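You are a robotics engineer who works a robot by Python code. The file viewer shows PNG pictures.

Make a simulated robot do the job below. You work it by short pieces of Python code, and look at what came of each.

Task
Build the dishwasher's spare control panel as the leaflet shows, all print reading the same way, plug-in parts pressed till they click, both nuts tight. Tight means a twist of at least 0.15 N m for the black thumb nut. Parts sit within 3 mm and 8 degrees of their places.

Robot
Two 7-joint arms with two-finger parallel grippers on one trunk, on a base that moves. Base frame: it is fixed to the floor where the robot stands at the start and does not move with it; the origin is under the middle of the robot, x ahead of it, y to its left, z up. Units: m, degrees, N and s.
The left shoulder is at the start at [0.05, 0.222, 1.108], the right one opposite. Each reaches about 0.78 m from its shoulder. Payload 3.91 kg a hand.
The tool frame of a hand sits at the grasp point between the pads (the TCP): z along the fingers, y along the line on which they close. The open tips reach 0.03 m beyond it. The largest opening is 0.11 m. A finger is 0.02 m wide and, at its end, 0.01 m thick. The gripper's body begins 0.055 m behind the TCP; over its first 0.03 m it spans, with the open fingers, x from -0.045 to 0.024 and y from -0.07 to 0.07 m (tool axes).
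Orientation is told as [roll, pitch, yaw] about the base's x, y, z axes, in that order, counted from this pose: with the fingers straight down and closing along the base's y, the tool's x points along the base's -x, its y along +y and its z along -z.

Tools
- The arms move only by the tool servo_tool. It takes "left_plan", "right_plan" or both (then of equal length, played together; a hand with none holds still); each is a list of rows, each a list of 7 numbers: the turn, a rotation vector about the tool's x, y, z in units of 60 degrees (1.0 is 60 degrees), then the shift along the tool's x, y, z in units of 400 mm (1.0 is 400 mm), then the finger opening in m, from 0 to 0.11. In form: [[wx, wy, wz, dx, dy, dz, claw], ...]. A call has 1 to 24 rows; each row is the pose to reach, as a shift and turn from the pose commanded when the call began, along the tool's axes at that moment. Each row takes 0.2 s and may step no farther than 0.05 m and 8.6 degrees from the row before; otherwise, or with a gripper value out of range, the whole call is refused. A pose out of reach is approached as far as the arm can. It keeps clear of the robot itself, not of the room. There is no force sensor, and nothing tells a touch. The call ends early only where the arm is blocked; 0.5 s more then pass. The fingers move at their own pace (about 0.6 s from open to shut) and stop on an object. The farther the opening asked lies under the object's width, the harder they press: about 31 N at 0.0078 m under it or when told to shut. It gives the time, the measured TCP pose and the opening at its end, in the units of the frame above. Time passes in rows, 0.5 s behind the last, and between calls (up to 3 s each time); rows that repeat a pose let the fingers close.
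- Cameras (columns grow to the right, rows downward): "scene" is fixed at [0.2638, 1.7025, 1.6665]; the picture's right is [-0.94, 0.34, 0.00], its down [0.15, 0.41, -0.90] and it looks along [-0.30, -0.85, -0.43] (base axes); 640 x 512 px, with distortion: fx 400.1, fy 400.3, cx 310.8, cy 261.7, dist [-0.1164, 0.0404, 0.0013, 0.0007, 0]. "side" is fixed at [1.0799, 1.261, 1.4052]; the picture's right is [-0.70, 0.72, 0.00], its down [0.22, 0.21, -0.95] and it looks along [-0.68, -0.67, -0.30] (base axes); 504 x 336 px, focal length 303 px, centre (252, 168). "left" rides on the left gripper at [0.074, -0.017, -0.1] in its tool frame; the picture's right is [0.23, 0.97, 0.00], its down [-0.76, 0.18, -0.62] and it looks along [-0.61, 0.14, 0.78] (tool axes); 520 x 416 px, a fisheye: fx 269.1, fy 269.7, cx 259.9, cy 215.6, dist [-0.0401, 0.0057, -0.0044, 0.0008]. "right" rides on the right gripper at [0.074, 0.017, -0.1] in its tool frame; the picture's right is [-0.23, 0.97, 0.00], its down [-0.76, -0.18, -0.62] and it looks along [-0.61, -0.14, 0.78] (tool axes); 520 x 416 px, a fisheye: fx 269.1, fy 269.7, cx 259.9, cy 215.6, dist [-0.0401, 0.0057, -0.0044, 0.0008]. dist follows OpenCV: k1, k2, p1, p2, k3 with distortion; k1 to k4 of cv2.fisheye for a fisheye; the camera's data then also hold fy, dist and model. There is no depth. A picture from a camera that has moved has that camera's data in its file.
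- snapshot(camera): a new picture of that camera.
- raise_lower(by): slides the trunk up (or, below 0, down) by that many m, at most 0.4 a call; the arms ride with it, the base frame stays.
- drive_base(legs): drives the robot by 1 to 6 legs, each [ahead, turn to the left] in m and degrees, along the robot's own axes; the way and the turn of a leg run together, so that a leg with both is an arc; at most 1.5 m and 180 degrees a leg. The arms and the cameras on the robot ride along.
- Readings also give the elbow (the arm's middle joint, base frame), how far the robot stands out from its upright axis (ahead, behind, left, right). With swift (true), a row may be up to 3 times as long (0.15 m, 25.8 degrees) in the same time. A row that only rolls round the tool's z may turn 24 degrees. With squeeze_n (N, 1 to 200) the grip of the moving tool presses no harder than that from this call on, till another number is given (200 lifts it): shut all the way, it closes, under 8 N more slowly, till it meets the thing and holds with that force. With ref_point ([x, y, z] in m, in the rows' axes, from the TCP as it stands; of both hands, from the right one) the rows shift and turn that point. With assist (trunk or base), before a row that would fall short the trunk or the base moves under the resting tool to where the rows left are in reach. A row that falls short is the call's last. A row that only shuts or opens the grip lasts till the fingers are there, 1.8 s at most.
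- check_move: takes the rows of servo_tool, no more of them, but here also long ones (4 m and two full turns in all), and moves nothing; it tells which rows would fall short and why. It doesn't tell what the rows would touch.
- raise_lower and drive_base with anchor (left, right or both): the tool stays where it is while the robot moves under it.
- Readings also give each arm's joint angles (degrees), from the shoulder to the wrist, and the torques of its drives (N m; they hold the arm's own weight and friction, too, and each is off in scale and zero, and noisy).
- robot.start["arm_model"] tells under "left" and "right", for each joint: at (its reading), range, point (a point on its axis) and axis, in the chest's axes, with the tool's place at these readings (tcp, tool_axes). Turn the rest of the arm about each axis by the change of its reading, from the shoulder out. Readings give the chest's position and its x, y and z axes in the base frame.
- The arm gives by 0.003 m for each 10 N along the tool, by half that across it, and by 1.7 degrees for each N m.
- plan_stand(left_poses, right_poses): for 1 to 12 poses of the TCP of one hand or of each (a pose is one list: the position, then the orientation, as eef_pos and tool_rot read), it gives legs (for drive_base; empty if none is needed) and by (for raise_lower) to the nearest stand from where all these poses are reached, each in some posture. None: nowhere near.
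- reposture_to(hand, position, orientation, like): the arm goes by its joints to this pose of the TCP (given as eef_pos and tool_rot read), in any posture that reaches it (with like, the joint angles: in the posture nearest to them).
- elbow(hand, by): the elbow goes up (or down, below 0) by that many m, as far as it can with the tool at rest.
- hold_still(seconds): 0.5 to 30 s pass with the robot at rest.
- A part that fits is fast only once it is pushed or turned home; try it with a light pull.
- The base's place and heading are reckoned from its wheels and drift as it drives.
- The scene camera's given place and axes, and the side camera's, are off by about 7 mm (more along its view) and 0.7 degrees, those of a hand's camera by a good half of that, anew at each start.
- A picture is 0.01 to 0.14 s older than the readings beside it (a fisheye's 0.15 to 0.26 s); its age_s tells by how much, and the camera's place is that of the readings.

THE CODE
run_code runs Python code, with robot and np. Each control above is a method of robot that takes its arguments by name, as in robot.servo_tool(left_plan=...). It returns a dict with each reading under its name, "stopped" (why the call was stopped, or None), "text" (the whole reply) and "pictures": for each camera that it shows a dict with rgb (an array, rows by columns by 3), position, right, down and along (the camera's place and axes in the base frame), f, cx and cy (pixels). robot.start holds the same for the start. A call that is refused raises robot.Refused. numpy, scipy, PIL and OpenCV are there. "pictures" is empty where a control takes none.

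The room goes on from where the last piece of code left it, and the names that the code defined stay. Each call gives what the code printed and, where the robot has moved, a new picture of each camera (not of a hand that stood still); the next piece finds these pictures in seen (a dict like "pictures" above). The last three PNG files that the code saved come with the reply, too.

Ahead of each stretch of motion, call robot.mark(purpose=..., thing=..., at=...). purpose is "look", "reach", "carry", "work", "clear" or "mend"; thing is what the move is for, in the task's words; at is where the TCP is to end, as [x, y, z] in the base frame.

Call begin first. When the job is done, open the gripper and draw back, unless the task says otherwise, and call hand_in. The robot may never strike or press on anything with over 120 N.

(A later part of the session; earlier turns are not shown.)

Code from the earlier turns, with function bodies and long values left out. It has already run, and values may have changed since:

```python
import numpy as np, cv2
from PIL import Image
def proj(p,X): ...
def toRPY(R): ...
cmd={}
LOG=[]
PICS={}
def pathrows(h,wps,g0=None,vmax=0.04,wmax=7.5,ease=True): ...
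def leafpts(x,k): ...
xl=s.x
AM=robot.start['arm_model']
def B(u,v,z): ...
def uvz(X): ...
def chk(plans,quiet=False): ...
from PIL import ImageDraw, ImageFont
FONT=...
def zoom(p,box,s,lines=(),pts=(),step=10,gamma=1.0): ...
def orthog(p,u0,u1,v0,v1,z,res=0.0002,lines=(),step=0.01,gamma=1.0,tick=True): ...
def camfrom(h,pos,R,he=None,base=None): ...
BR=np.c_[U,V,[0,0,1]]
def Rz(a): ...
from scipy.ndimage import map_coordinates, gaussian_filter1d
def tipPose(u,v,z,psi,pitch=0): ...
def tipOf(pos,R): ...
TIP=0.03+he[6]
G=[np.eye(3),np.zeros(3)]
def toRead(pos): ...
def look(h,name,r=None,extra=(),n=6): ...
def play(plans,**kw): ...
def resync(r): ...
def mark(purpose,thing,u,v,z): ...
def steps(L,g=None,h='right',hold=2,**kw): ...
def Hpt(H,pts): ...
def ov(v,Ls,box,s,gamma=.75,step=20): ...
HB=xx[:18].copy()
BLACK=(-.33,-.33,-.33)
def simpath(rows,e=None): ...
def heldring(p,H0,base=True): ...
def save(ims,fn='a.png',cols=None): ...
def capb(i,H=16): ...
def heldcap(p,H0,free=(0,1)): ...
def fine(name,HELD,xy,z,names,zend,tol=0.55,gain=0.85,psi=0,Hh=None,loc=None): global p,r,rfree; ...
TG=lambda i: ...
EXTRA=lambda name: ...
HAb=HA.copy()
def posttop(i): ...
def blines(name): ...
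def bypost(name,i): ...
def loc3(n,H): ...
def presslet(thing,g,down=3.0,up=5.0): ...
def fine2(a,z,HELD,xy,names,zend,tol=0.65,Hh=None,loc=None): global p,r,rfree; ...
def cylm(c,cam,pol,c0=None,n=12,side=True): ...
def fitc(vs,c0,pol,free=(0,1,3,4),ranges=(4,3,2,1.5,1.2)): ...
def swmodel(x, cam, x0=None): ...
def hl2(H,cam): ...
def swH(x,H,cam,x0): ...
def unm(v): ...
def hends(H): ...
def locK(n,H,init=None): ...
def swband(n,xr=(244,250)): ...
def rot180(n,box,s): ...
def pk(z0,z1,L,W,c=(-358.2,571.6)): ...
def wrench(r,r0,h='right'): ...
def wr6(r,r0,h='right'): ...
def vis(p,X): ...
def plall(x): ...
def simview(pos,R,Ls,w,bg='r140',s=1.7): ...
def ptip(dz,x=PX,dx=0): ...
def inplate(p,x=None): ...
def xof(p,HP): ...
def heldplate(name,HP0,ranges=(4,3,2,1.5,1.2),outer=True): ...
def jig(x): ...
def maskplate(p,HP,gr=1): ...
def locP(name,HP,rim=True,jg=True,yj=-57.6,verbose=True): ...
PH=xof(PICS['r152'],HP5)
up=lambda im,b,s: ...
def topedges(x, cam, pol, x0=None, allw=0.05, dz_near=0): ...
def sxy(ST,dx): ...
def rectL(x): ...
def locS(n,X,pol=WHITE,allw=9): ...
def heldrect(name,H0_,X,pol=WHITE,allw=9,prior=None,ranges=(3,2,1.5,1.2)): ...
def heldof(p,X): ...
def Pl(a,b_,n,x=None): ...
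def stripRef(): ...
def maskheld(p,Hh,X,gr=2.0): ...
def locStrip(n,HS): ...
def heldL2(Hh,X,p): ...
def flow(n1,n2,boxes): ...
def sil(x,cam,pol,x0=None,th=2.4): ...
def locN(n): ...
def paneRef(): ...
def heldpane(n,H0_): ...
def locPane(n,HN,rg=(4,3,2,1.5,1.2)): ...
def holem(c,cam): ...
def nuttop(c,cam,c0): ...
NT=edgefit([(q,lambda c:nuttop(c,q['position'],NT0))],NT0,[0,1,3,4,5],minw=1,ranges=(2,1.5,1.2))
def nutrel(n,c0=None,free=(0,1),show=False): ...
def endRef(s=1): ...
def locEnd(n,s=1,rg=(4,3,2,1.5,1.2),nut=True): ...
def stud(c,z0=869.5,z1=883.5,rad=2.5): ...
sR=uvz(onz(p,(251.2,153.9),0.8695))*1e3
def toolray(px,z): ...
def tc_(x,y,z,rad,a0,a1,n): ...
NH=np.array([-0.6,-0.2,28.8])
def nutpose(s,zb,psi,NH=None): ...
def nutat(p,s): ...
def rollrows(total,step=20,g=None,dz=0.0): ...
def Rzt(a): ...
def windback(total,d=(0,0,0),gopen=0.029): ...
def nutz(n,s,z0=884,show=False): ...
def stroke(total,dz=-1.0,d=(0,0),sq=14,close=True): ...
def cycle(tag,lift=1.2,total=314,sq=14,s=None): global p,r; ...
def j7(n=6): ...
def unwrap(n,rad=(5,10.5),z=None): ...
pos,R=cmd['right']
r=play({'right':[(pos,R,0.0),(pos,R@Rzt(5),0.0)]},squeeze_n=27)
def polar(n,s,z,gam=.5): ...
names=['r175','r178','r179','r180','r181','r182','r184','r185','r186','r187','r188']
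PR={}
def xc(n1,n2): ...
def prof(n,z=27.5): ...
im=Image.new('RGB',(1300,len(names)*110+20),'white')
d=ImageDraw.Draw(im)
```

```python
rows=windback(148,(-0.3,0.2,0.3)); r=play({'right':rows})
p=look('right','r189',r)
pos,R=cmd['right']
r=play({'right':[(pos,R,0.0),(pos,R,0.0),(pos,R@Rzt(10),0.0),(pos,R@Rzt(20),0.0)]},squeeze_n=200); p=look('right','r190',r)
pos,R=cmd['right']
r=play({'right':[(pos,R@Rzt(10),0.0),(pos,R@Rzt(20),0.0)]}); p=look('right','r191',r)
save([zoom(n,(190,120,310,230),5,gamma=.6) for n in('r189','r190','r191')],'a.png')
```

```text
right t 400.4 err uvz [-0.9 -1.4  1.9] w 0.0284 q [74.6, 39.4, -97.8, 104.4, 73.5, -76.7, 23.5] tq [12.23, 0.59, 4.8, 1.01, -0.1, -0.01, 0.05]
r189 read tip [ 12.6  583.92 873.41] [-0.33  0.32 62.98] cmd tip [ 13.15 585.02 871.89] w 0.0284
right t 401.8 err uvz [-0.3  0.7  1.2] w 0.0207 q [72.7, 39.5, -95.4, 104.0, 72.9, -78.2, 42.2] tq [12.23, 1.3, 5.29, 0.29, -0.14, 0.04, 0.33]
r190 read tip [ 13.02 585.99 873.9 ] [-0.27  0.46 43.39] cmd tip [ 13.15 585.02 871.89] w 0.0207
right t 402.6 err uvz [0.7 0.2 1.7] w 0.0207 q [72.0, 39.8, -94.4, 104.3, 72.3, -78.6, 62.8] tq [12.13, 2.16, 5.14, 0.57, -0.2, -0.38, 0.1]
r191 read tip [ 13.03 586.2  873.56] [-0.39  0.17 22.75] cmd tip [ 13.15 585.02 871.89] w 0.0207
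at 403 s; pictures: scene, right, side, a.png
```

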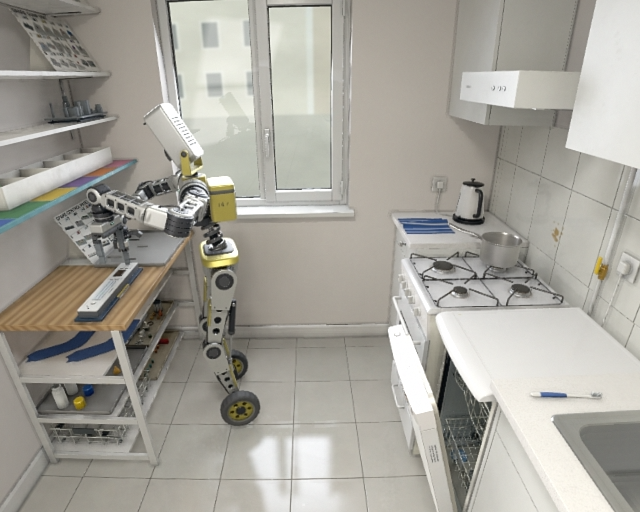

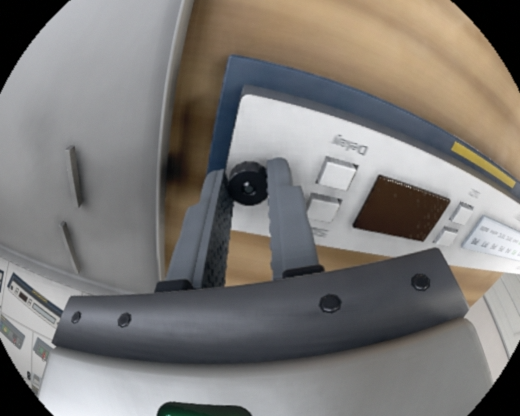

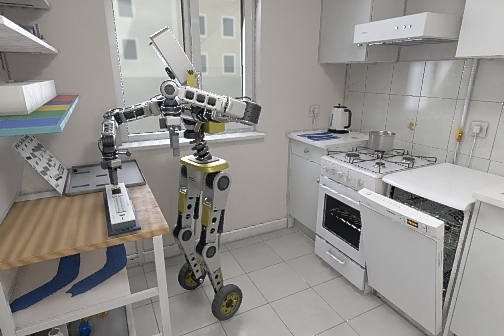

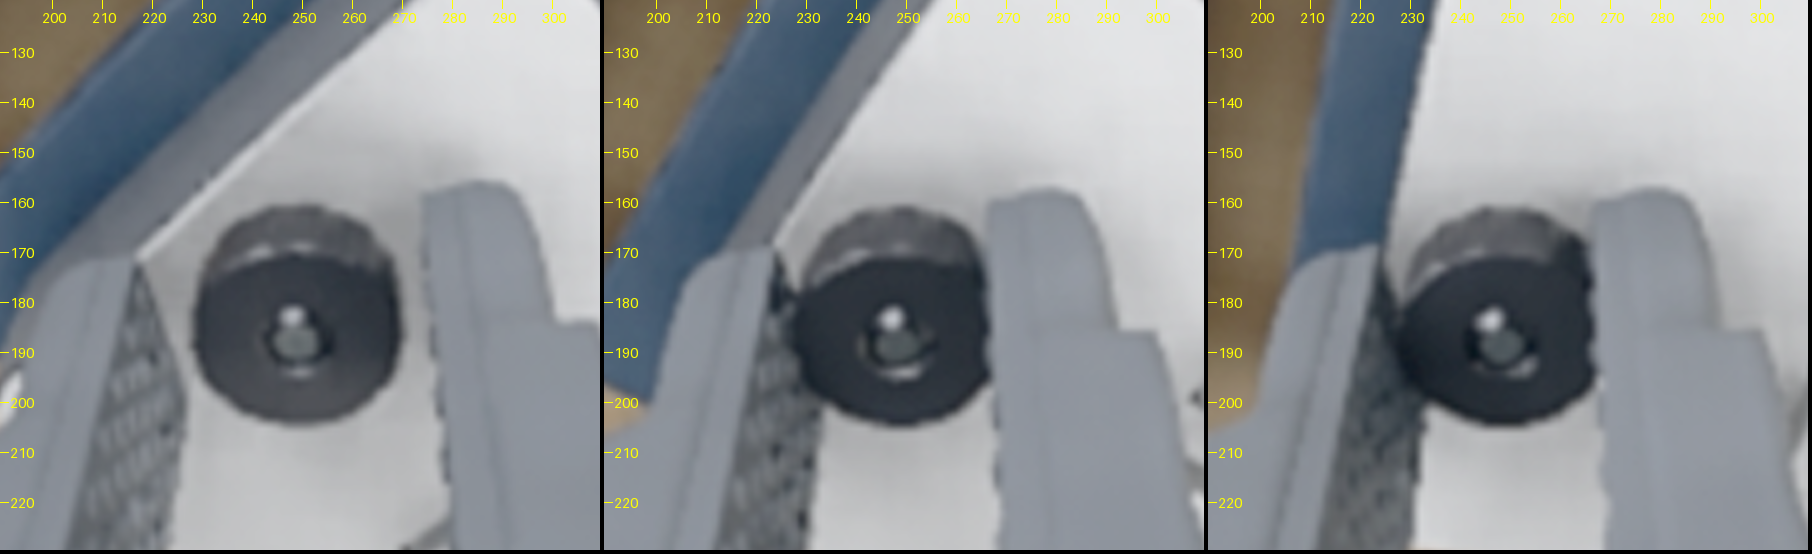

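```python
res=[]
for i in range(4):
    pos,R=cmd['right']
    r=play({'right':[(pos,R@Rzt(4),0.0)]}); res.append((r['right_joint torques'][6],r['right_grip_width'],round(r['right_tool_rot'][2]+20-0-(toRPY(cmd['right'][1])[2]+20),2)))
    p=look('right','r%d'%(192+i),r)
print(res)
for n in ['r189','r190','r191','r192','r193','r194','r195']:
    q=PICS[n]; print(n,'yaw lag',round(toRPY(q['read'][1])[2]-toRPY(q['cmd'][1])[2],2),q['rd']['right_joint torques'][6])
save([polar(n,(12.8,585.5),880,.45) for n in('r189','r190','r191','r192','r193','r194','r195')],'a.png',4)
```

```text
right t 403.8 err uvz [0.6 0.8 1.7] w 0.0204 q [71.6, 39.7, -94.0, 104.4, 71.7, -78.9, 66.7] tq [14.78, -0.02, 6.58, 1.84, -0.11, 0.27, 0.12]
r192 read tip [ 13.16 586.02 873.81] [-0.51 -0.05 18.92] cmd tip [ 13.15 585.02 871.89] w 0.0204
right t 404.3 err uvz [0.5 1.5 1.1] w 0.0203 q [71.3, 39.7, -93.5, 104.3, 71.7, -79.3, 70.1] tq [13.83, -0.62, 6.98, 1.52, 0.15, 0.43, 0.3]
r193 read tip [ 12.88 586.84 873.4 ] [-0.54 -0.04 15.45] cmd tip [ 13.15 585.02 871.89] w 0.0203
right t 404.9 err uvz [0.7 1.5 1.3] w 0.0208 q [71.0, 39.5, -93.0, 104.2, 71.5, -79.9, 74.4] tq [13.6, -1.71, 7.32, 1.97, 0.44, 0.79, 0.3]
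r194 read tip [ 13.65 586.76 874.22] [-0.76 -0.06 10.98] cmd tip [ 13.15 585.02 871.89] w 0.0208
right t 405.3 err uvz [0.7 1.5 1.4] w 0.0207 q [70.6, 39.5, -92.6, 104.2, 71.3, -80.2, 78.0] tq [12.96, -0.89, 6.72, 1.92, 0.37, 0.66, 0.24]
r195 read tip [ 13.48 586.9  873.35] [-0.86 -0.12  7.46] cmd tip [ 13.15 585.02 871.89] w 0.0207
[(0.12, 0.0204, np.float64(0.71)), (0.3, 0.0203, np.float64(1.21)), (0.3, 0.0208, np.float64(0.71)), (0.24, 0.0207, np.float64(1.21))]
r189 yaw lag 0.3 0.05
r190 yaw lag 0.7 0.33
r191 yaw lag 0.06 0.1
r192 yaw lag 0.24 0.12
r193 yaw lag 0.76 0.3
r194 yaw lag 0.29 0.3
r195 yaw lag 0.77 0.24
at 405 s; pictures: scene, right, side, a.png
```

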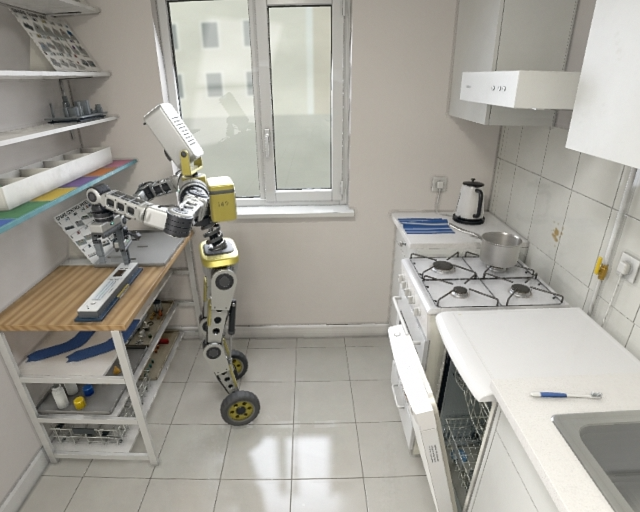

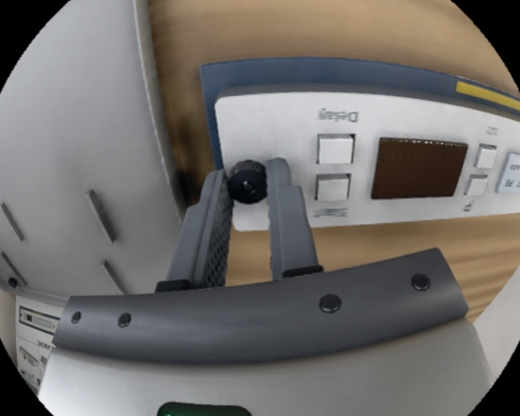

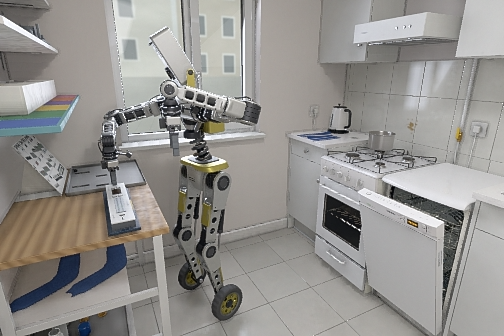

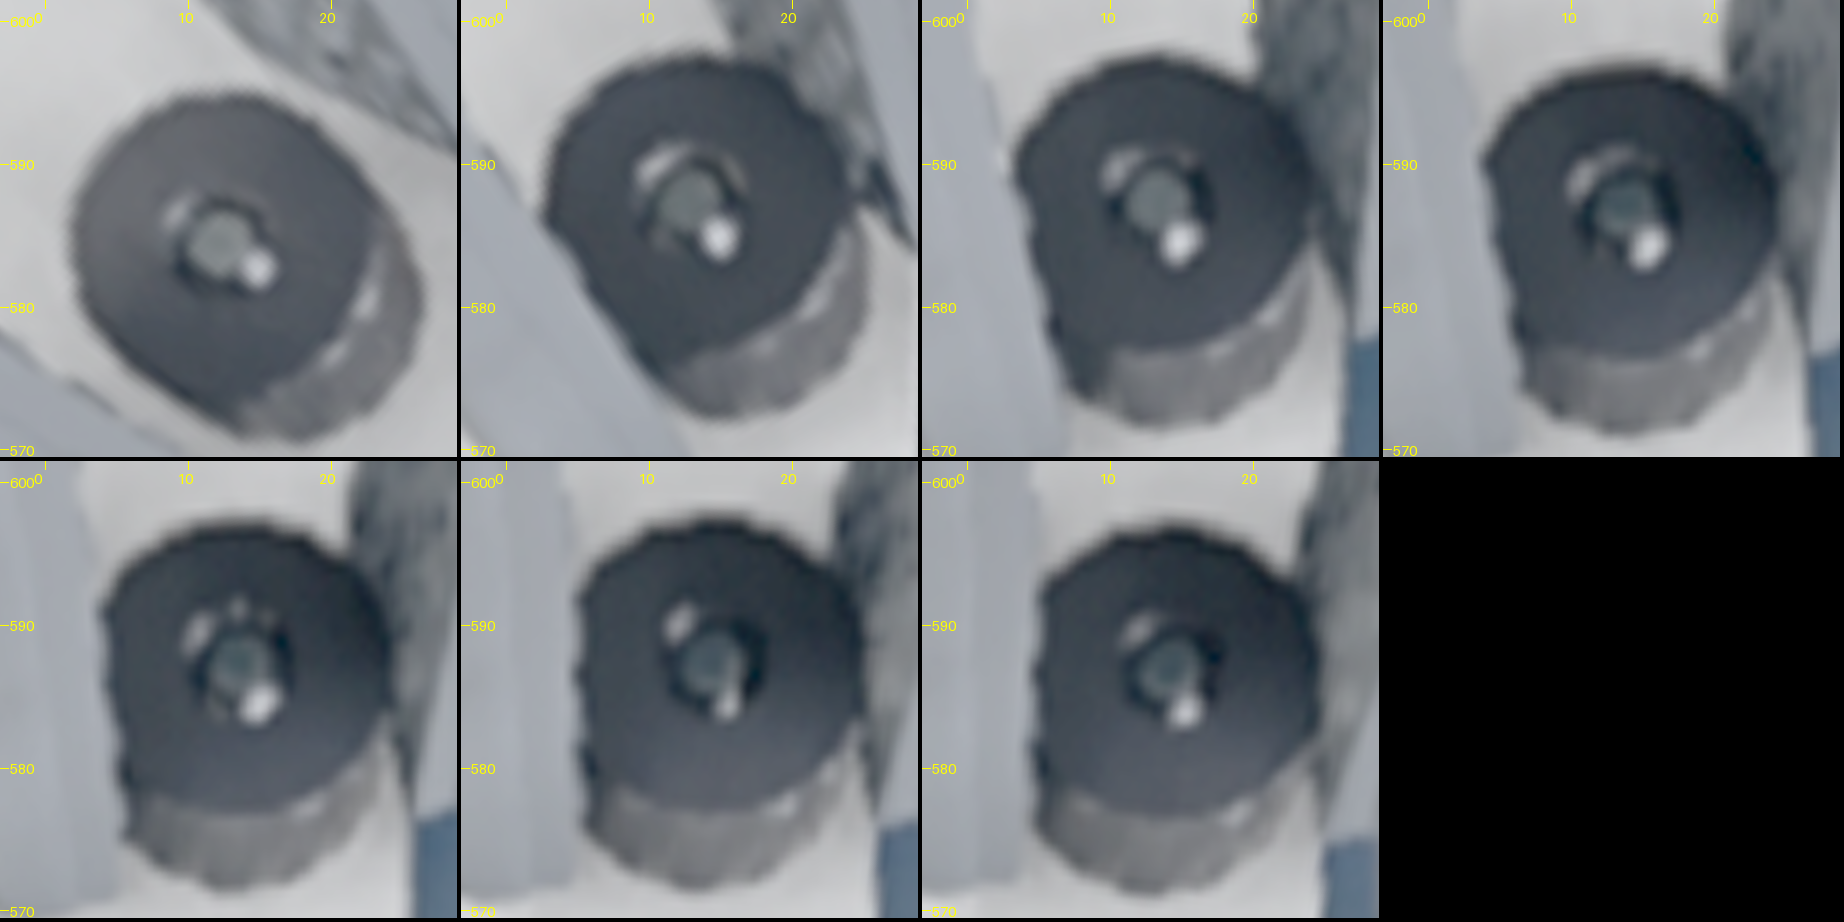

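```python
print(G, HB[:3])
NB=fitc(['r28','r29','r61','r30'],[484,791,828,11,9.4],BLACK,free=(0,1,2))
save([ov(n,cylm(NB,PICS[n]['position'],BLACK),(*(proj(PICS[n],B(NB[0]/1e3,NB[1]/1e3,.833)[None])[0]-60),*(proj(PICS[n],B(NB[0]/1e3,NB[1]/1e3,.833)[None])[0]+60)),4,step=20,gamma=.6) for n in('r28','r61','r3','r4')],'a.png')
save([orthog(n,.38,.64,.70,.90,.836,res=0.0004,step=.02) for n in('r3','r4','r1','r61')],'b.png',2)
sL=uvz(Hpt(HAb,(-207.4,0,869.5))[0])*1e3; print(sL)
def rd(u,v,z,psi,pitch=0):
    pos,R=tipPose(u,v,z,psi,pitch); return [float(a) for a in np.r_[toRead(pos),toRPY(G[0].T@R)]]
for ps in (0,90,200):
    print(ps,robot.plan_stand(right_poses=[rd(NB[0],NB[1],829,ps),rd(NB[0],NB[1],880,ps),rd(sL[0],sL[1],910,200),rd(sL[0],sL[1],871,200),rd(sL[0],sL[1],871,-60)])['text'][:400])
```

```text
[array([[ 1.   ,  0.008,  0.   ],
       [-0.008,  1.   ,  0.   ],
       [ 0.   ,  0.   ,  1.   ]]), array([ 0.0007,  0.0013, -0.    ])] [-191.4227  579.2238    1.5047]
fit [481.14 789.59 828.4   11.     9.4 ] n 75 / 136 rms 0.3
[-402.1091  570.6119  869.5   ]
0 legs: None
by: None
90 legs: None
by: None
200 legs: None
by: None
at 405 s; pictures: scene, side, a.png, b.png
```

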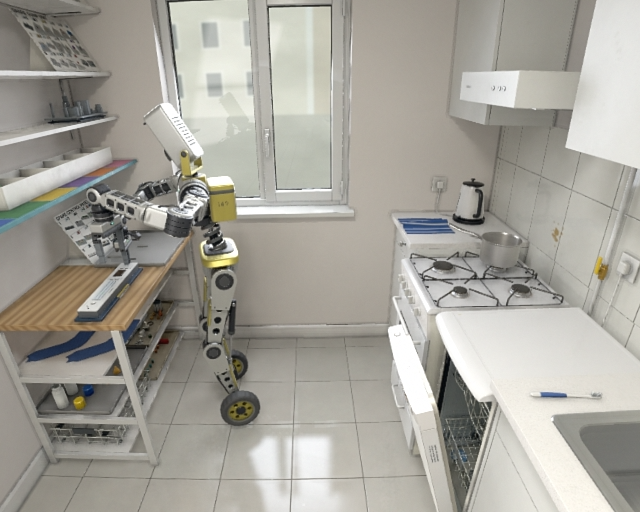

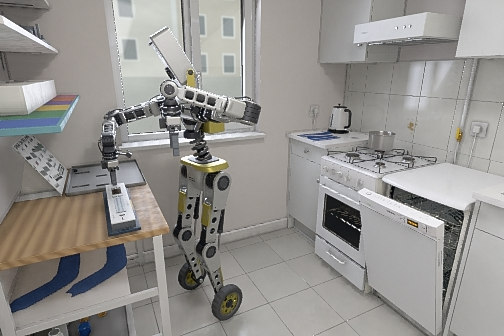

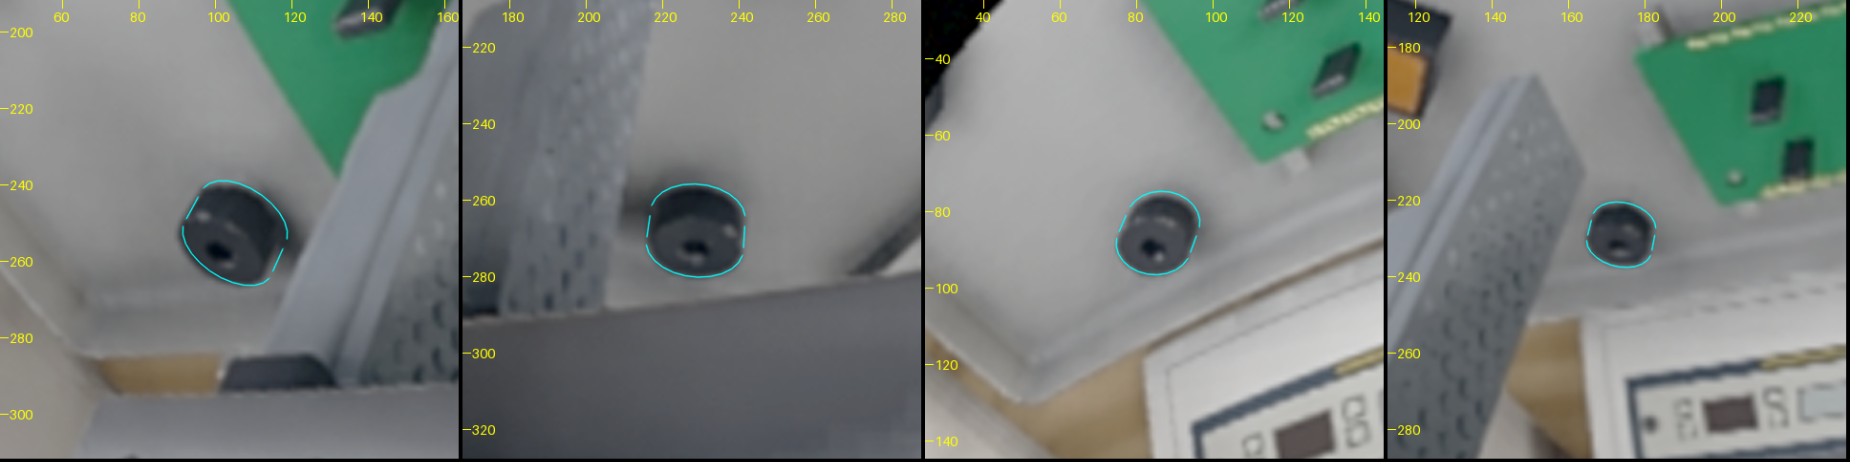

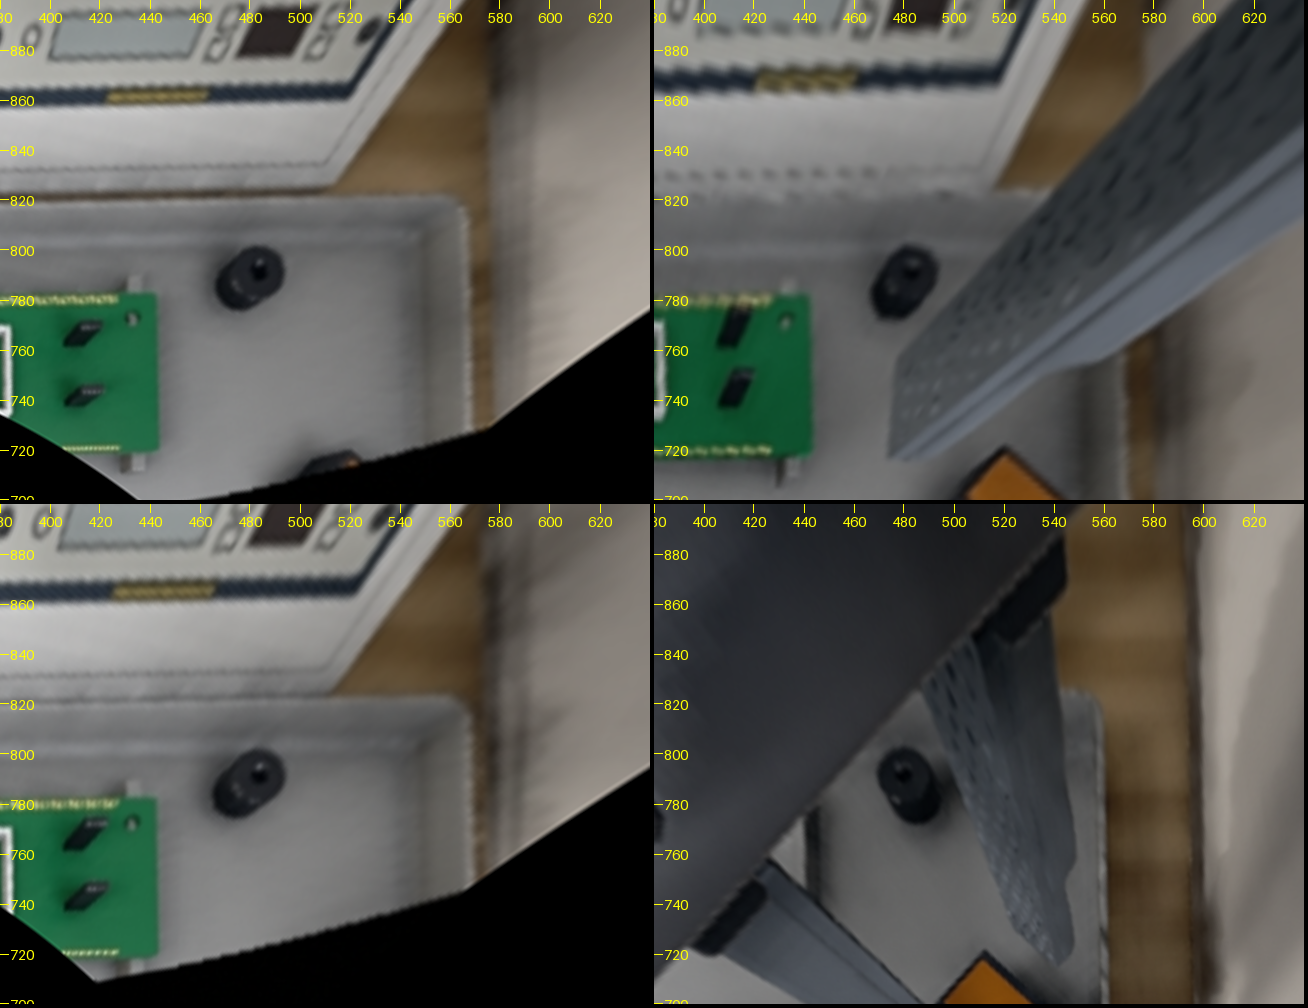

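```python
e0=LOG[-1][1]
def fake(e,turn,dz):
    A=Rz(turn)@np.array(e['chest axes']).T; b=np.r_[e['robot x, y, heading'][:2],0]; c=np.array(e['chest position'])
    f=dict(e); f['chest axes']=A.T; f['chest position']=b+Rz(turn)@(c-b)+[0,0,dz]; return f
print(np.array(AM['right']['range']).round(0).tolist())
NB=np.array([481.8,790.0,828.0,11,9.4])
for turn in (27,30,33,36):
  for dz in (-0.12,-0.16):
    f=fake(e0,turn,dz); f['right_joint angles']=[85,55,-88,100,82,-89,0]
    out=[]
    for nm,w in(('nut',(NB[0],NB[1],829,0)),('nut hi',(NB[0],NB[1],875,0)),('stud',(sL[0],sL[1],872,90)),('stud hi',(sL[0],sL[1],912,90))):
        g=dict(f); t0=np.array([12,585,920,60.])
        rows=[(*tipPose(*(t0+(np.array(w)-t0)*s)),0.02) for s in np.linspace(0,1,10)]
        q,err,el,wr=simpath(rows,g)[-1]; out.append('%s %s e%.1f'%(nm,q.round(0).astype(int).tolist(),err))
    print(turn,dz,' | '.join(out))
print(xl, (uvz(leafpts(xl,np.array([[0,0],[5,0],[0,3],[5,3.]])))*1e3).round(0))
for c_,r_ in LOG:
    if 12<r_['t']<24.8 or 72<r_['t']<84: print(r_['t'],r_['robot x, y, heading'],r_['chest position'],r_['stopped'])
```

```text
[[-66.0, 170.0], [-23.0, 147.0], [-147.0, 147.0], [2.0, 144.0], [-164.0, 164.0], [-115.0, 115.0], [-172.0, 172.0]]
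27 -0.12 nut [96, 100, -116, 32, 107, -78, -23] e0.0 | nut hi [91, 102, -96, 35, 95, -87, -21] e0.0 | stud [87, -4, -88, 35, 87, -89, -5] e0.0 | stud hi [91, -4, -87, 35, 89, -92, -5] e0.0
27 -0.16 nut [94, 102, -100, 35, 94, -86, -21] e0.0 | nut hi [90, 102, -83, 35, 84, -94, -21] e0.0 | stud [91, -4, -87, 35, 89, -92, -5] e0.0 | stud hi [95, -5, -86, 33, 90, -96, -6] e0.0
30 -0.12 nut [102, 104, -116, 31, 101, -80, -25] e0.0 | nut hi [92, 105, -97, 34, 93, -87, -23] e0.0 | stud [87, 3, -88, 44, 87, -89, -1] e0.0 | stud hi [91, 3, -87, 44, 89, -93, -1] e0.0
30 -0.16 nut [97, 105, -99, 33, 91, -87, -23] e0.0 | nut hi [89, 105, -82, 34, 84, -94, -23] e0.0 | stud [91, 3, -87, 44, 88, -93, -1] e0.0 | stud hi [95, 2, -86, 42, 90, -96, -1] e0.0
33 -0.12 nut [105, 107, -114, 28, 96, -82, -27] e0.0 | nut hi [94, 108, -96, 31, 92, -88, -26] e0.0 | stud [87, 9, -88, 51, 87, -89, 3] e0.0 | stud hi [91, 9, -87, 51, 89, -93, 3] e0.0
33 -0.16 nut [98, 108, -98, 31, 89, -88, -26] e0.0 | nut hi [89, 108, -82, 31, 84, -94, -26] e0.0 | stud [90, 9, -86, 51, 88, -93, 3] e0.0 | stud hi [94, 9, -85, 49, 90, -97, 2] e0.0
36 -0.12 nut [107, 109, -111, 23, 92, -83, -31] e0.0 | nut hi [94, 111, -95, 27, 90, -88, -29] e0.0 | stud [87, 15, -88, 57, 87, -89, 6] e0.0 | stud hi [91, 15, -87, 57, 89, -93, 6] e0.0
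36 -0.16 nut [98, 111, -96, 27, 87, -88, -29] e0.0 | nut hi [88, 110, -82, 27, 84, -94, -29] e0.0 | stud [90, 15, -86, 57, 88, -93, 6] e0.0 | stud hi [94, 15, -85, 55, 89, -97, 6] e0.0
[ 0.857  -0.4379  1.0617 -1.3189  1.8843 -1.0922  0.0863] [[ 118.  955. 1062.]
 [ 518.  957. 1058.]
 [ 117.  828.  836.]
 [ 517.  830.  833.]]
12.9 [0.0026, 0.0047, -0.2] [0.0012, -0.0002, 1.1076] None
15.5 [0.0026, 0.0047, -0.2] [-0.0003, -0.0005, 1.1082] None
24.7 [0.1403, -0.053, 30.7] [0.1433, -0.0552, 1.111] None
72.5 [0.1427, -0.0543, -0.9] [0.1425, -0.0545, 1.1124] None
75.2 [0.1427, -0.0543, -0.9] [0.1434, -0.0554, 1.1141] None
76.9 [0.1427, -0.0543, -0.9] [0.1434, -0.0554, 1.1141] None
80.6 [0.1427, -0.0543, -0.9] [0.1423, -0.0557, 1.1138] None
81.6 [0.1427, -0.0543, -0.9] [0.1422, -0.0558, 1.1138] None
82.2 [0.1427, -0.0543, -0.9] [0.1422, -0.0557, 1.1138] None
83.5 [0.1427, -0.0543, -0.9] [0.142, -0.0558, 1.1139] None
at 405 s; pictures: none, as the robot has not moved
```

```python
t0=tipOf(*cmd['right']); mark('clear','black thumb nut',t0[0],t0[1],905)
steps([(0,0,0)],g=0.030,hold=0)
wps=[(*tipPose(t0[0],t0[1],900,6),0.030),(*tipPose(70,610,925,4),0.030),(*tipPose(270,680,930,0),0.030)]
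rows=pathrows('right',wps,vmax=0.04); assert chk({'right':rows})
play({'right':rows[:2]})
mark('reach','black thumb nut',NB[0],NB[1],829)
r=play({'right':rows[2:]})
r=robot.raise_lower(by=-0.12,anchor='right'); print(r['text'])
```

```text
right t 406.6 err uvz [-1.2  0.4  2.5] w 0.0299 q [70.4, 39.7, -92.4, 104.4, 71.2, -79.8, 78.5] tq [11.98, 0.52, 4.9, 1.04, -0.06, 0.07, -0.02]
right t 407.5 err uvz [-1.6  1.6  1.7] w 0.0299 q [73.5, 45.6, -89.0, 107.8, 76.0, -83.1, 76.2] tq [12.68, 0.46, 5.3, 0.74, 0.05, -0.08, 0.02]
right t 409.3 err uvz [0.1 1.  0.7] w 0.0299 q [72.6, 74.4, -84.6, 95.0, 84.5, -79.3, 39.1] tq [9.29, 2.7, 5.17, 0.22, -0.12, -0.02, 0.03]
t: 411.5
left_eef_pos: [0.5069, 0.3177, 1.0366]
left_tool_rot: [-0.1, 0.1, -26.0]
left_grip_width: 0.1101
left_joint angles: [112.4, 79.7, -92.0, 110.8, -78.7, 107.3, -172.3]
left_joint torques: [6.12, -3.93, 6.71, -0.51, -0.03, 0.13, -0.13]
left_elbow: [0.2695, 0.4578, 1.1386]
right_eef_pos: [0.5509, -0.4833, 0.9585]
right_tool_rot: [0.0, 0.2, -19.8]
right_grip_width: 0.0299
right_joint angles: [88.8, 75.8, -81.5, 97.0, 90.8, -97.6, 39.9]
right_joint torques: [8.84, -0.23, 5.38, -0.58, -0.06, 0.09, 0.01]
right_elbow: [0.2751, -0.5644, 1.1135]
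trunk travel left (down, up): [-0.354, 0.129]
robot x, y, heading: [0.1427, -0.0543, -0.9]
stands out: [0.463, 0.293, 0.572, 0.564]
chest position: [0.1434, -0.0566, 1.1104]
chest axes: [[0.9999, -0.0163, -0.0001], [0.0163, 0.9999, 0.0], [0.0001, 0.0, 1.0]]
at 412 s; pictures: scene, right, left, side
```

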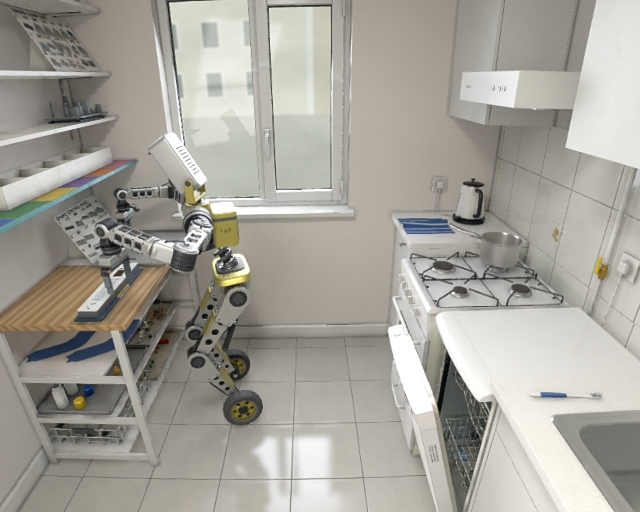

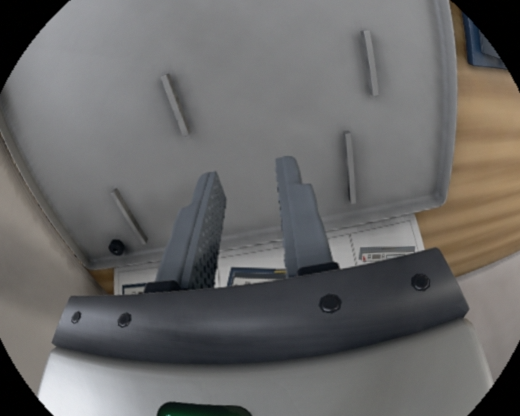

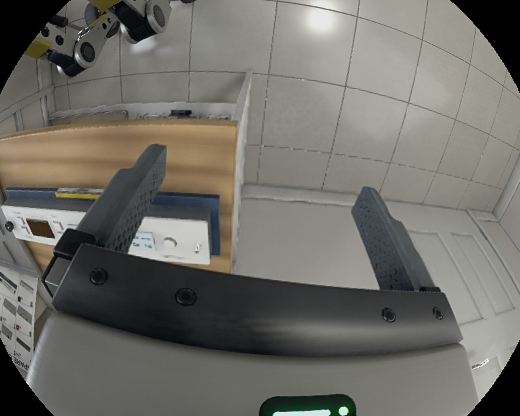

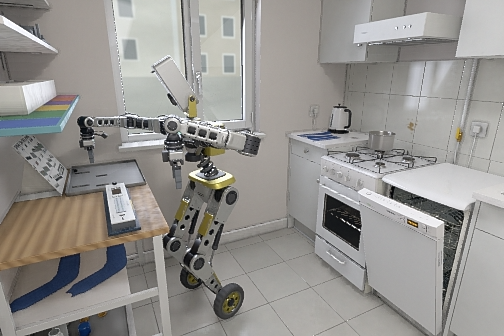

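```python
resync(r)
pA=look('right','r196',r); pl_=look('left','l10',r)
r=robot.drive_base(legs=[[0,33]],anchor='right'); resync(r)
p=look('right','r197',r)
print(r['text'])
save([orthog(n,.05,.58,.55,.86,.830,res=0.0006,step=.05) for n in('r196','r197')],'a.png')
save([zoom('l10',(100,180,240,280),9,step=20)],'b.png')
```

```text
t 411.5 stopped None base [0.1427, -0.0543, -0.9] [ 0.002   0.1528 -0.    ] chest [0.1434, -0.0566, 1.1104] [[0.9999, -0.0163, -0.0001], [0.0163, 0.9999, 0.0], [0.0001, 0.0, 1.0]]
r196 read tip [270.11 680.71 930.67] [-0.01  0.34 -0.2 ] cmd tip [269.7  680.93 930.48] w 0.0299
l10 read tip [-470.62  371.48 1008.78] [-0.06  0.16 -6.44] cmd tip [-470.39  371.58 1008.58] w 0.1101
t 416.9 stopped None base [0.143, -0.0548, 31.6] [ 0.0023  0.1533 -0.    ] chest [0.1423, -0.0542, 1.1151] [[0.8528, 0.5223, 0.0], [-0.5223, 0.8528, 0.0], [0.0, 0.0, 1.0]]
r197 read tip [275.38 678.73 930.  ] [-0.19  0.02 -0.31] cmd tip [275.31 678.23 930.08] w 0.0299
t: 416.9
left_eef_pos: [0.2503, 0.4566, 1.0368]
left_tool_rot: [-0.3, 0.1, 6.6]
left_grip_width: 0.1101
left_joint angles: [111.2, 79.9, -91.3, 111.0, -79.0, 106.9, -172.1]
left_joint torques: [6.17, -3.33, 6.08, -0.72, -0.09, 0.12, -0.11]
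left_elbow: [-0.0262, 0.4427, 1.1396]
right_eef_pos: [0.5464, -0.4876, 0.9581]
right_tool_rot: [-0.1, 0.0, -19.9]
right_grip_width: 0.0299
right_joint angles: [88.7, 133.4, -83.1, 111.0, 92.9, -95.3, 29.2]
right_joint torques: [-2.5, 0.04, 5.14, -0.44, -0.02, 0.04, -0.06]
right_elbow: [0.2609, -0.5135, 1.1204]
trunk travel left (down, up): [-0.356, 0.126]
robot x, y, heading: [0.143, -0.0548, 31.6]
stands out: [0.406, 0.293, 0.573, 0.633]
chest position: [0.1423, -0.0542, 1.1151]
chest axes: [[0.8528, 0.5223, 0.0], [-0.5223, 0.8528, 0.0], [0.0, 0.0, 1.0]]
at 417 s; pictures: scene, right, left, side, a.png, b.png
```

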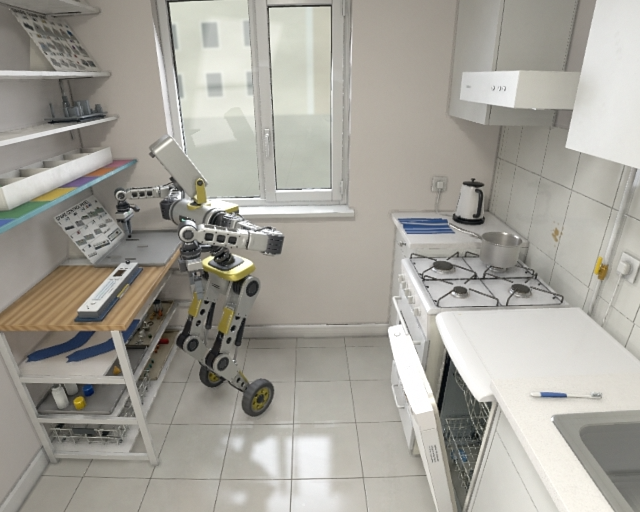

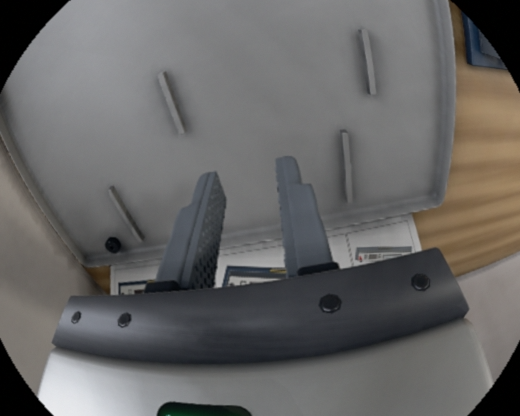

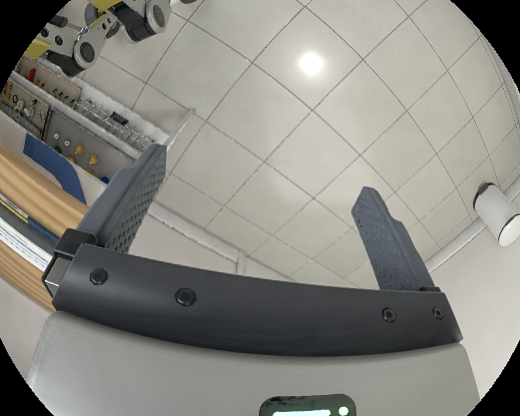

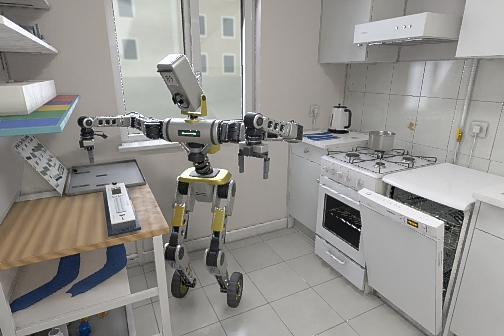

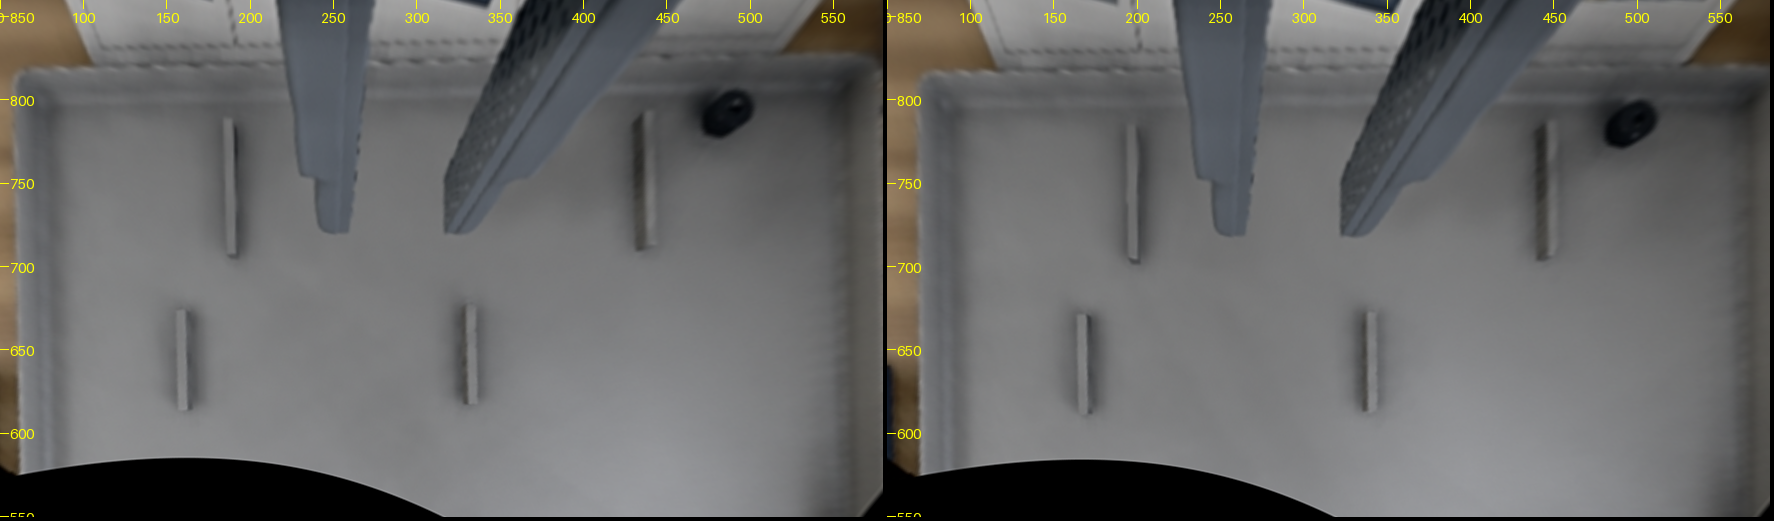

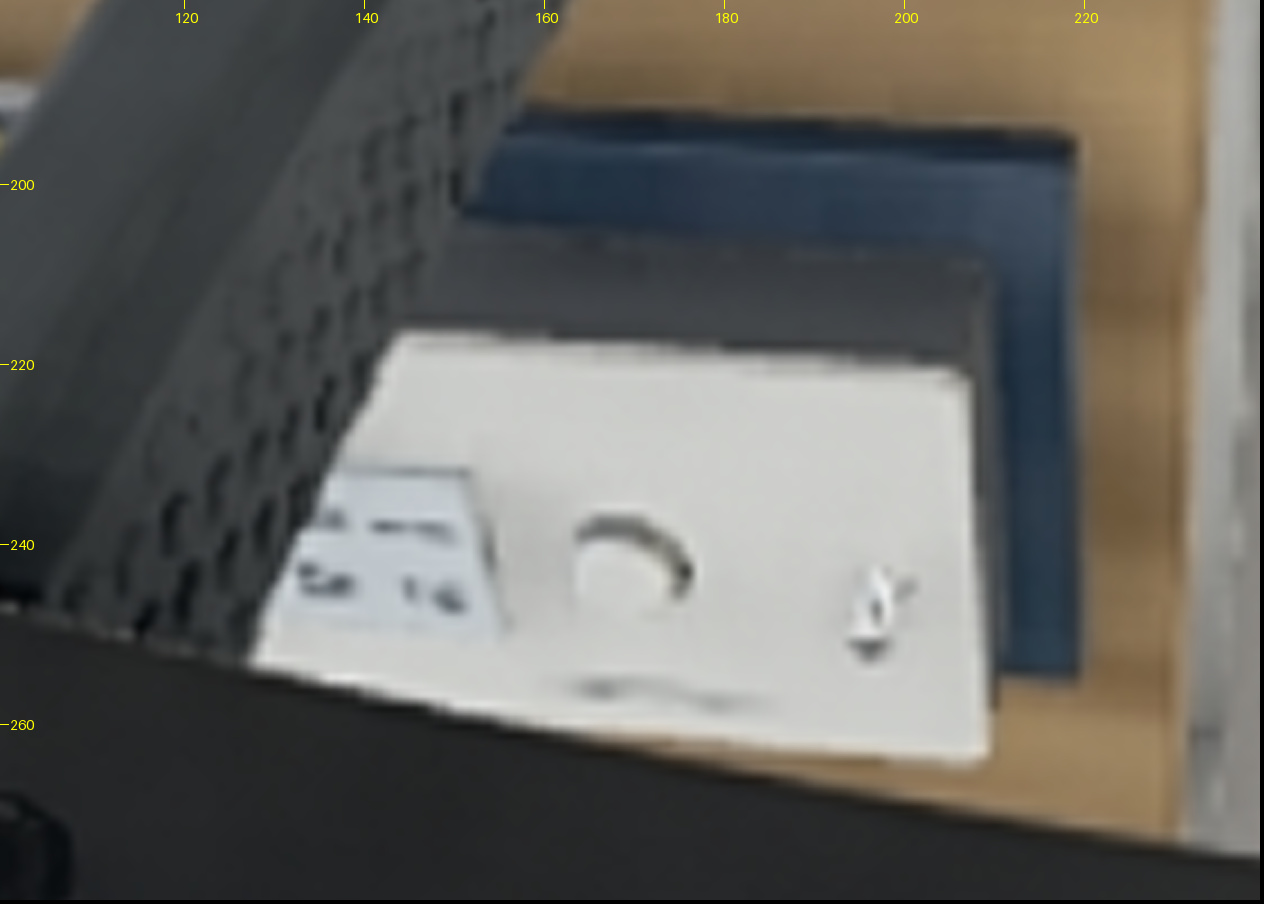

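```python
def og(n,z=.831): 
    im=orthog(n,.0,.58,.56,.83,z,res=0.0005,tick=False).astype(np.float32).mean(2)
    q=dict(PICS[n]); q['rgb']=np.dstack([q['mask']]*3); m=orthog(q,.0,.58,.56,.83,z,res=0.0005,tick=False)[...,0]>250
    m=cv2.erode(m.astype(np.uint8),np.ones((21,21),np.uint8))
    g=cv2.GaussianBlur(im,(0,0),1.5); return (g/np.maximum(cv2.GaussianBlur(im,(0,0),9),1)-1)*m,m
(a,ma),(b_,mb)=og('r196'),og('r197')
Wm=np.array([[1,0,18],[0,1,8]],np.float32)
cc,Wm=cv2.findTransformECC(a,b_,Wm,cv2.MOTION_EUCLIDEAN,(3,200,1e-6),mb*255,5); print(cc,Wm)
pix=np.array([[200,200],[1000,100],[600,400],[100,500.]]); pix2=pix@Wm[:,:2].T+Wm[:,2]
toUV=lambda P_:np.c_[P_[:,0]*.5,830-P_[:,1]*.5]
A_,B_=toUV(pix),toUV(pix2)   # true, as now reckoned
th=np.degrees(np.arctan2(*(A_[1]-A_[0])[::-1])-np.arctan2(*(B_[1]-B_[0])[::-1])); Q=Rz(th)
tt=np.r_[(A_-B_@Q[:2,:2].T).mean(0),0]/1e3; print('rot',th,'shift',tt*1e3,'base moves',(Q@np.array([2.3,153.3,0])+tt*1e3-[2.3,153.3,0]).round(1))
Gold=[G[0].copy(),G[1].copy()]
G[0],G[1]=Q@Gold[0],Q@Gold[1]+BR@tt
resync(r); print(tipOf(*cmd['right']).round(1),(toRPY(cmd['right'][1])+[0,0,20]).round(2))
```

```text
0.9099491788931161 [[ 0.9999 -0.0106 20.285 ]
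 [ 0.0106  0.9999  2.0739]]
rot 0.6098992437960095 shift [-1.318   0.9759  0.    ] base moves [-2.9  1.   0. ]
t 416.9 stopped None base [0.143, -0.0548, 31.6] [-0.0006  0.1543 -0.    ] chest [0.1423, -0.0542, 1.1151] [[0.8528, 0.5223, 0.0], [-0.5223, 0.8528, 0.0], [0.0, 0.0, 1.0]]
[266.8 682.1 930.1] [-0.1   0.    0.25]
at 417 s; pictures: none, as the robot has not moved
```

```python
wps=[(*tipPose(440,765,900,0),0.030),(*tipPose(NB[0]-4,NB[1]-4,868,0),0.030),(*tipPose(NB[0]-1.5,NB[1]-2,850,0),0.030)]
rows=pathrows('right',wps,vmax=0.035)
ok=chk({'right':rows+[(*tipPose(NB[0]+1,NB[1]+1,826,0),0.03)]}); print(ok,len(rows))
for (q,err,el,wr),rw_ in list(zip(simpath(rows),rows))[-3:]: print(tipOf(*rw_[:2]).round(0),q.round(0),np.round(err,3),el.round(0),wr.round(0))
assert ok
r=play({'right':rows+[rows[-1]]*2})
p=look('right','r198',r)
cB2=fitc(['r198'],[NB[0],NB[1],828.6,10.95,9.2],BLACK,free=(0,1),ranges=(6,4,3,2,1.5,1.2)); cB3=fitc(['r198'],cB2,BLACK,free=(0,1,3,4))
save([ov('r198',cylm(cB3,p['position'],BLACK),(200,110,310,220),8,step=10,gamma=.5)],'a.png')
```

```text
True 9
[456. 774. 887.] [ 91. 117. -92.  50.  90. -89. -15.] 0.005 [ 360.  501. 1112.] [ 456.  774. 1105.]
[478. 786. 866.] [  96.  110. -100.   33.   92.  -86.  -25.] 0.012 [ 339.  534. 1103.] [ 478.  786. 1084.]
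[480. 788. 850.] [ 101.  108. -106.   29.   93.  -84.  -27.] 0.005 [ 333.  541. 1096.] [ 480.  788. 1068.]
right t 419.4 err uvz [ 0.7  1.  -0.4] w 0.0299 q [100.1, 107.6, -106.7, 28.8, 94.7, -84.0, -26.8] tq [-1.33, -3.16, 2.39, -1.19, -0.04, -0.07, 0.04]
r198 read tip [481.14 789.39 850.14] [-0.09  0.13 -0.07] cmd tip [480.3 788.  850. ] w 0.0299
fit [481.61 789.87 828.6   10.95   9.2 ] n 32 / 34 rms 0.19
fit [481.71 790.07 828.6   11.12   8.66] n 32 / 34 rms 0.17
at 419 s; pictures: scene, right, side, a.png
```

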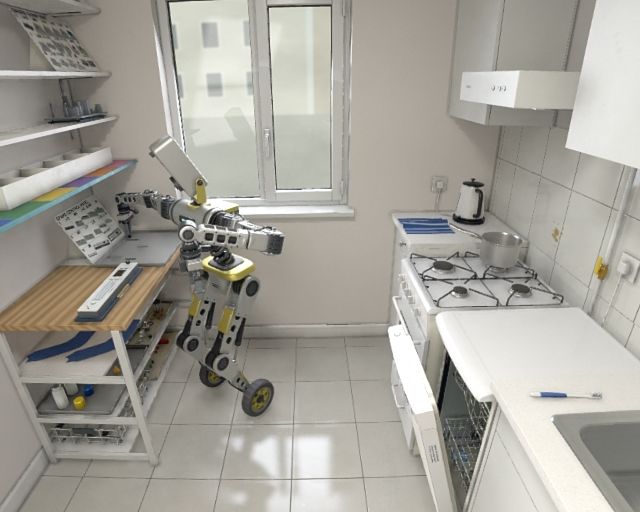

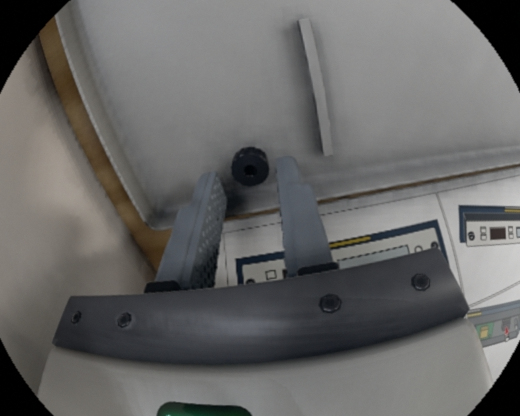

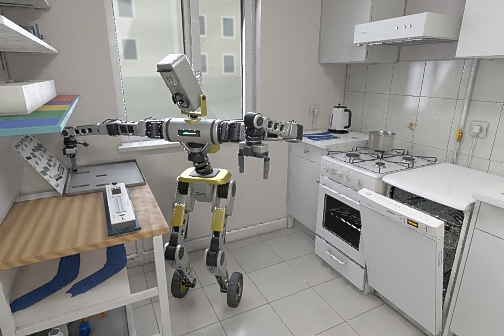

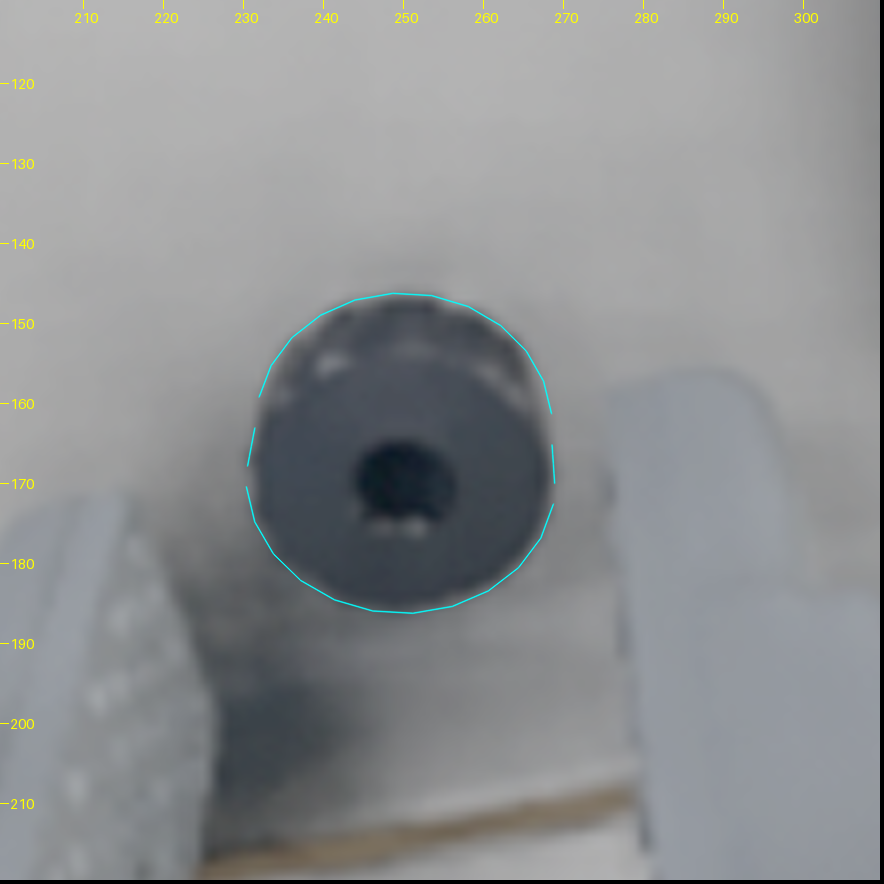

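```python
print('NT',NT,'NH',NH,'cB2',cB2,'cB3',cB3,'TIP',TIP,'sL',sL,'sR',sR,'PH',PH)
print(tipOf(*cmd['right']),tipOf(*p['pose']),tipOf(*p['read']))
from PIL import Image
Image.fromarray(PICS['r198']['rgb'].astype(np.uint8)).resize((1040,832)).save('a.png')
```

```text
NT [262.2862 652.0506 836.4589  10.8879   3.7922   0.3515] NH [-0.6 -0.2 28.8] cB2 [481.6079 789.8712 828.6     10.95     9.2   ] cB3 [481.7074 790.0666 828.6     11.1213   8.6561] TIP 0.02802137439564648 sL [-402.1091  570.6119  869.5   ] sR [ 11.9686 586.0292 869.5   ] PH [-195.0631  577.8899  869.5       2.0464    0.        0.      441.7951   83.84   -138.       17.5978   14.8781   74.5716  134.2358   16.8909   47.5793
  161.2459   11.9624   20.5519   17.6179 -165.4632   10.115   207.0235    3.5035]
[480.3 788.  850. ] [481.1445 789.3918 850.1444] [481.1445 789.3918 850.1444]
at 419 s; pictures: a.png
```

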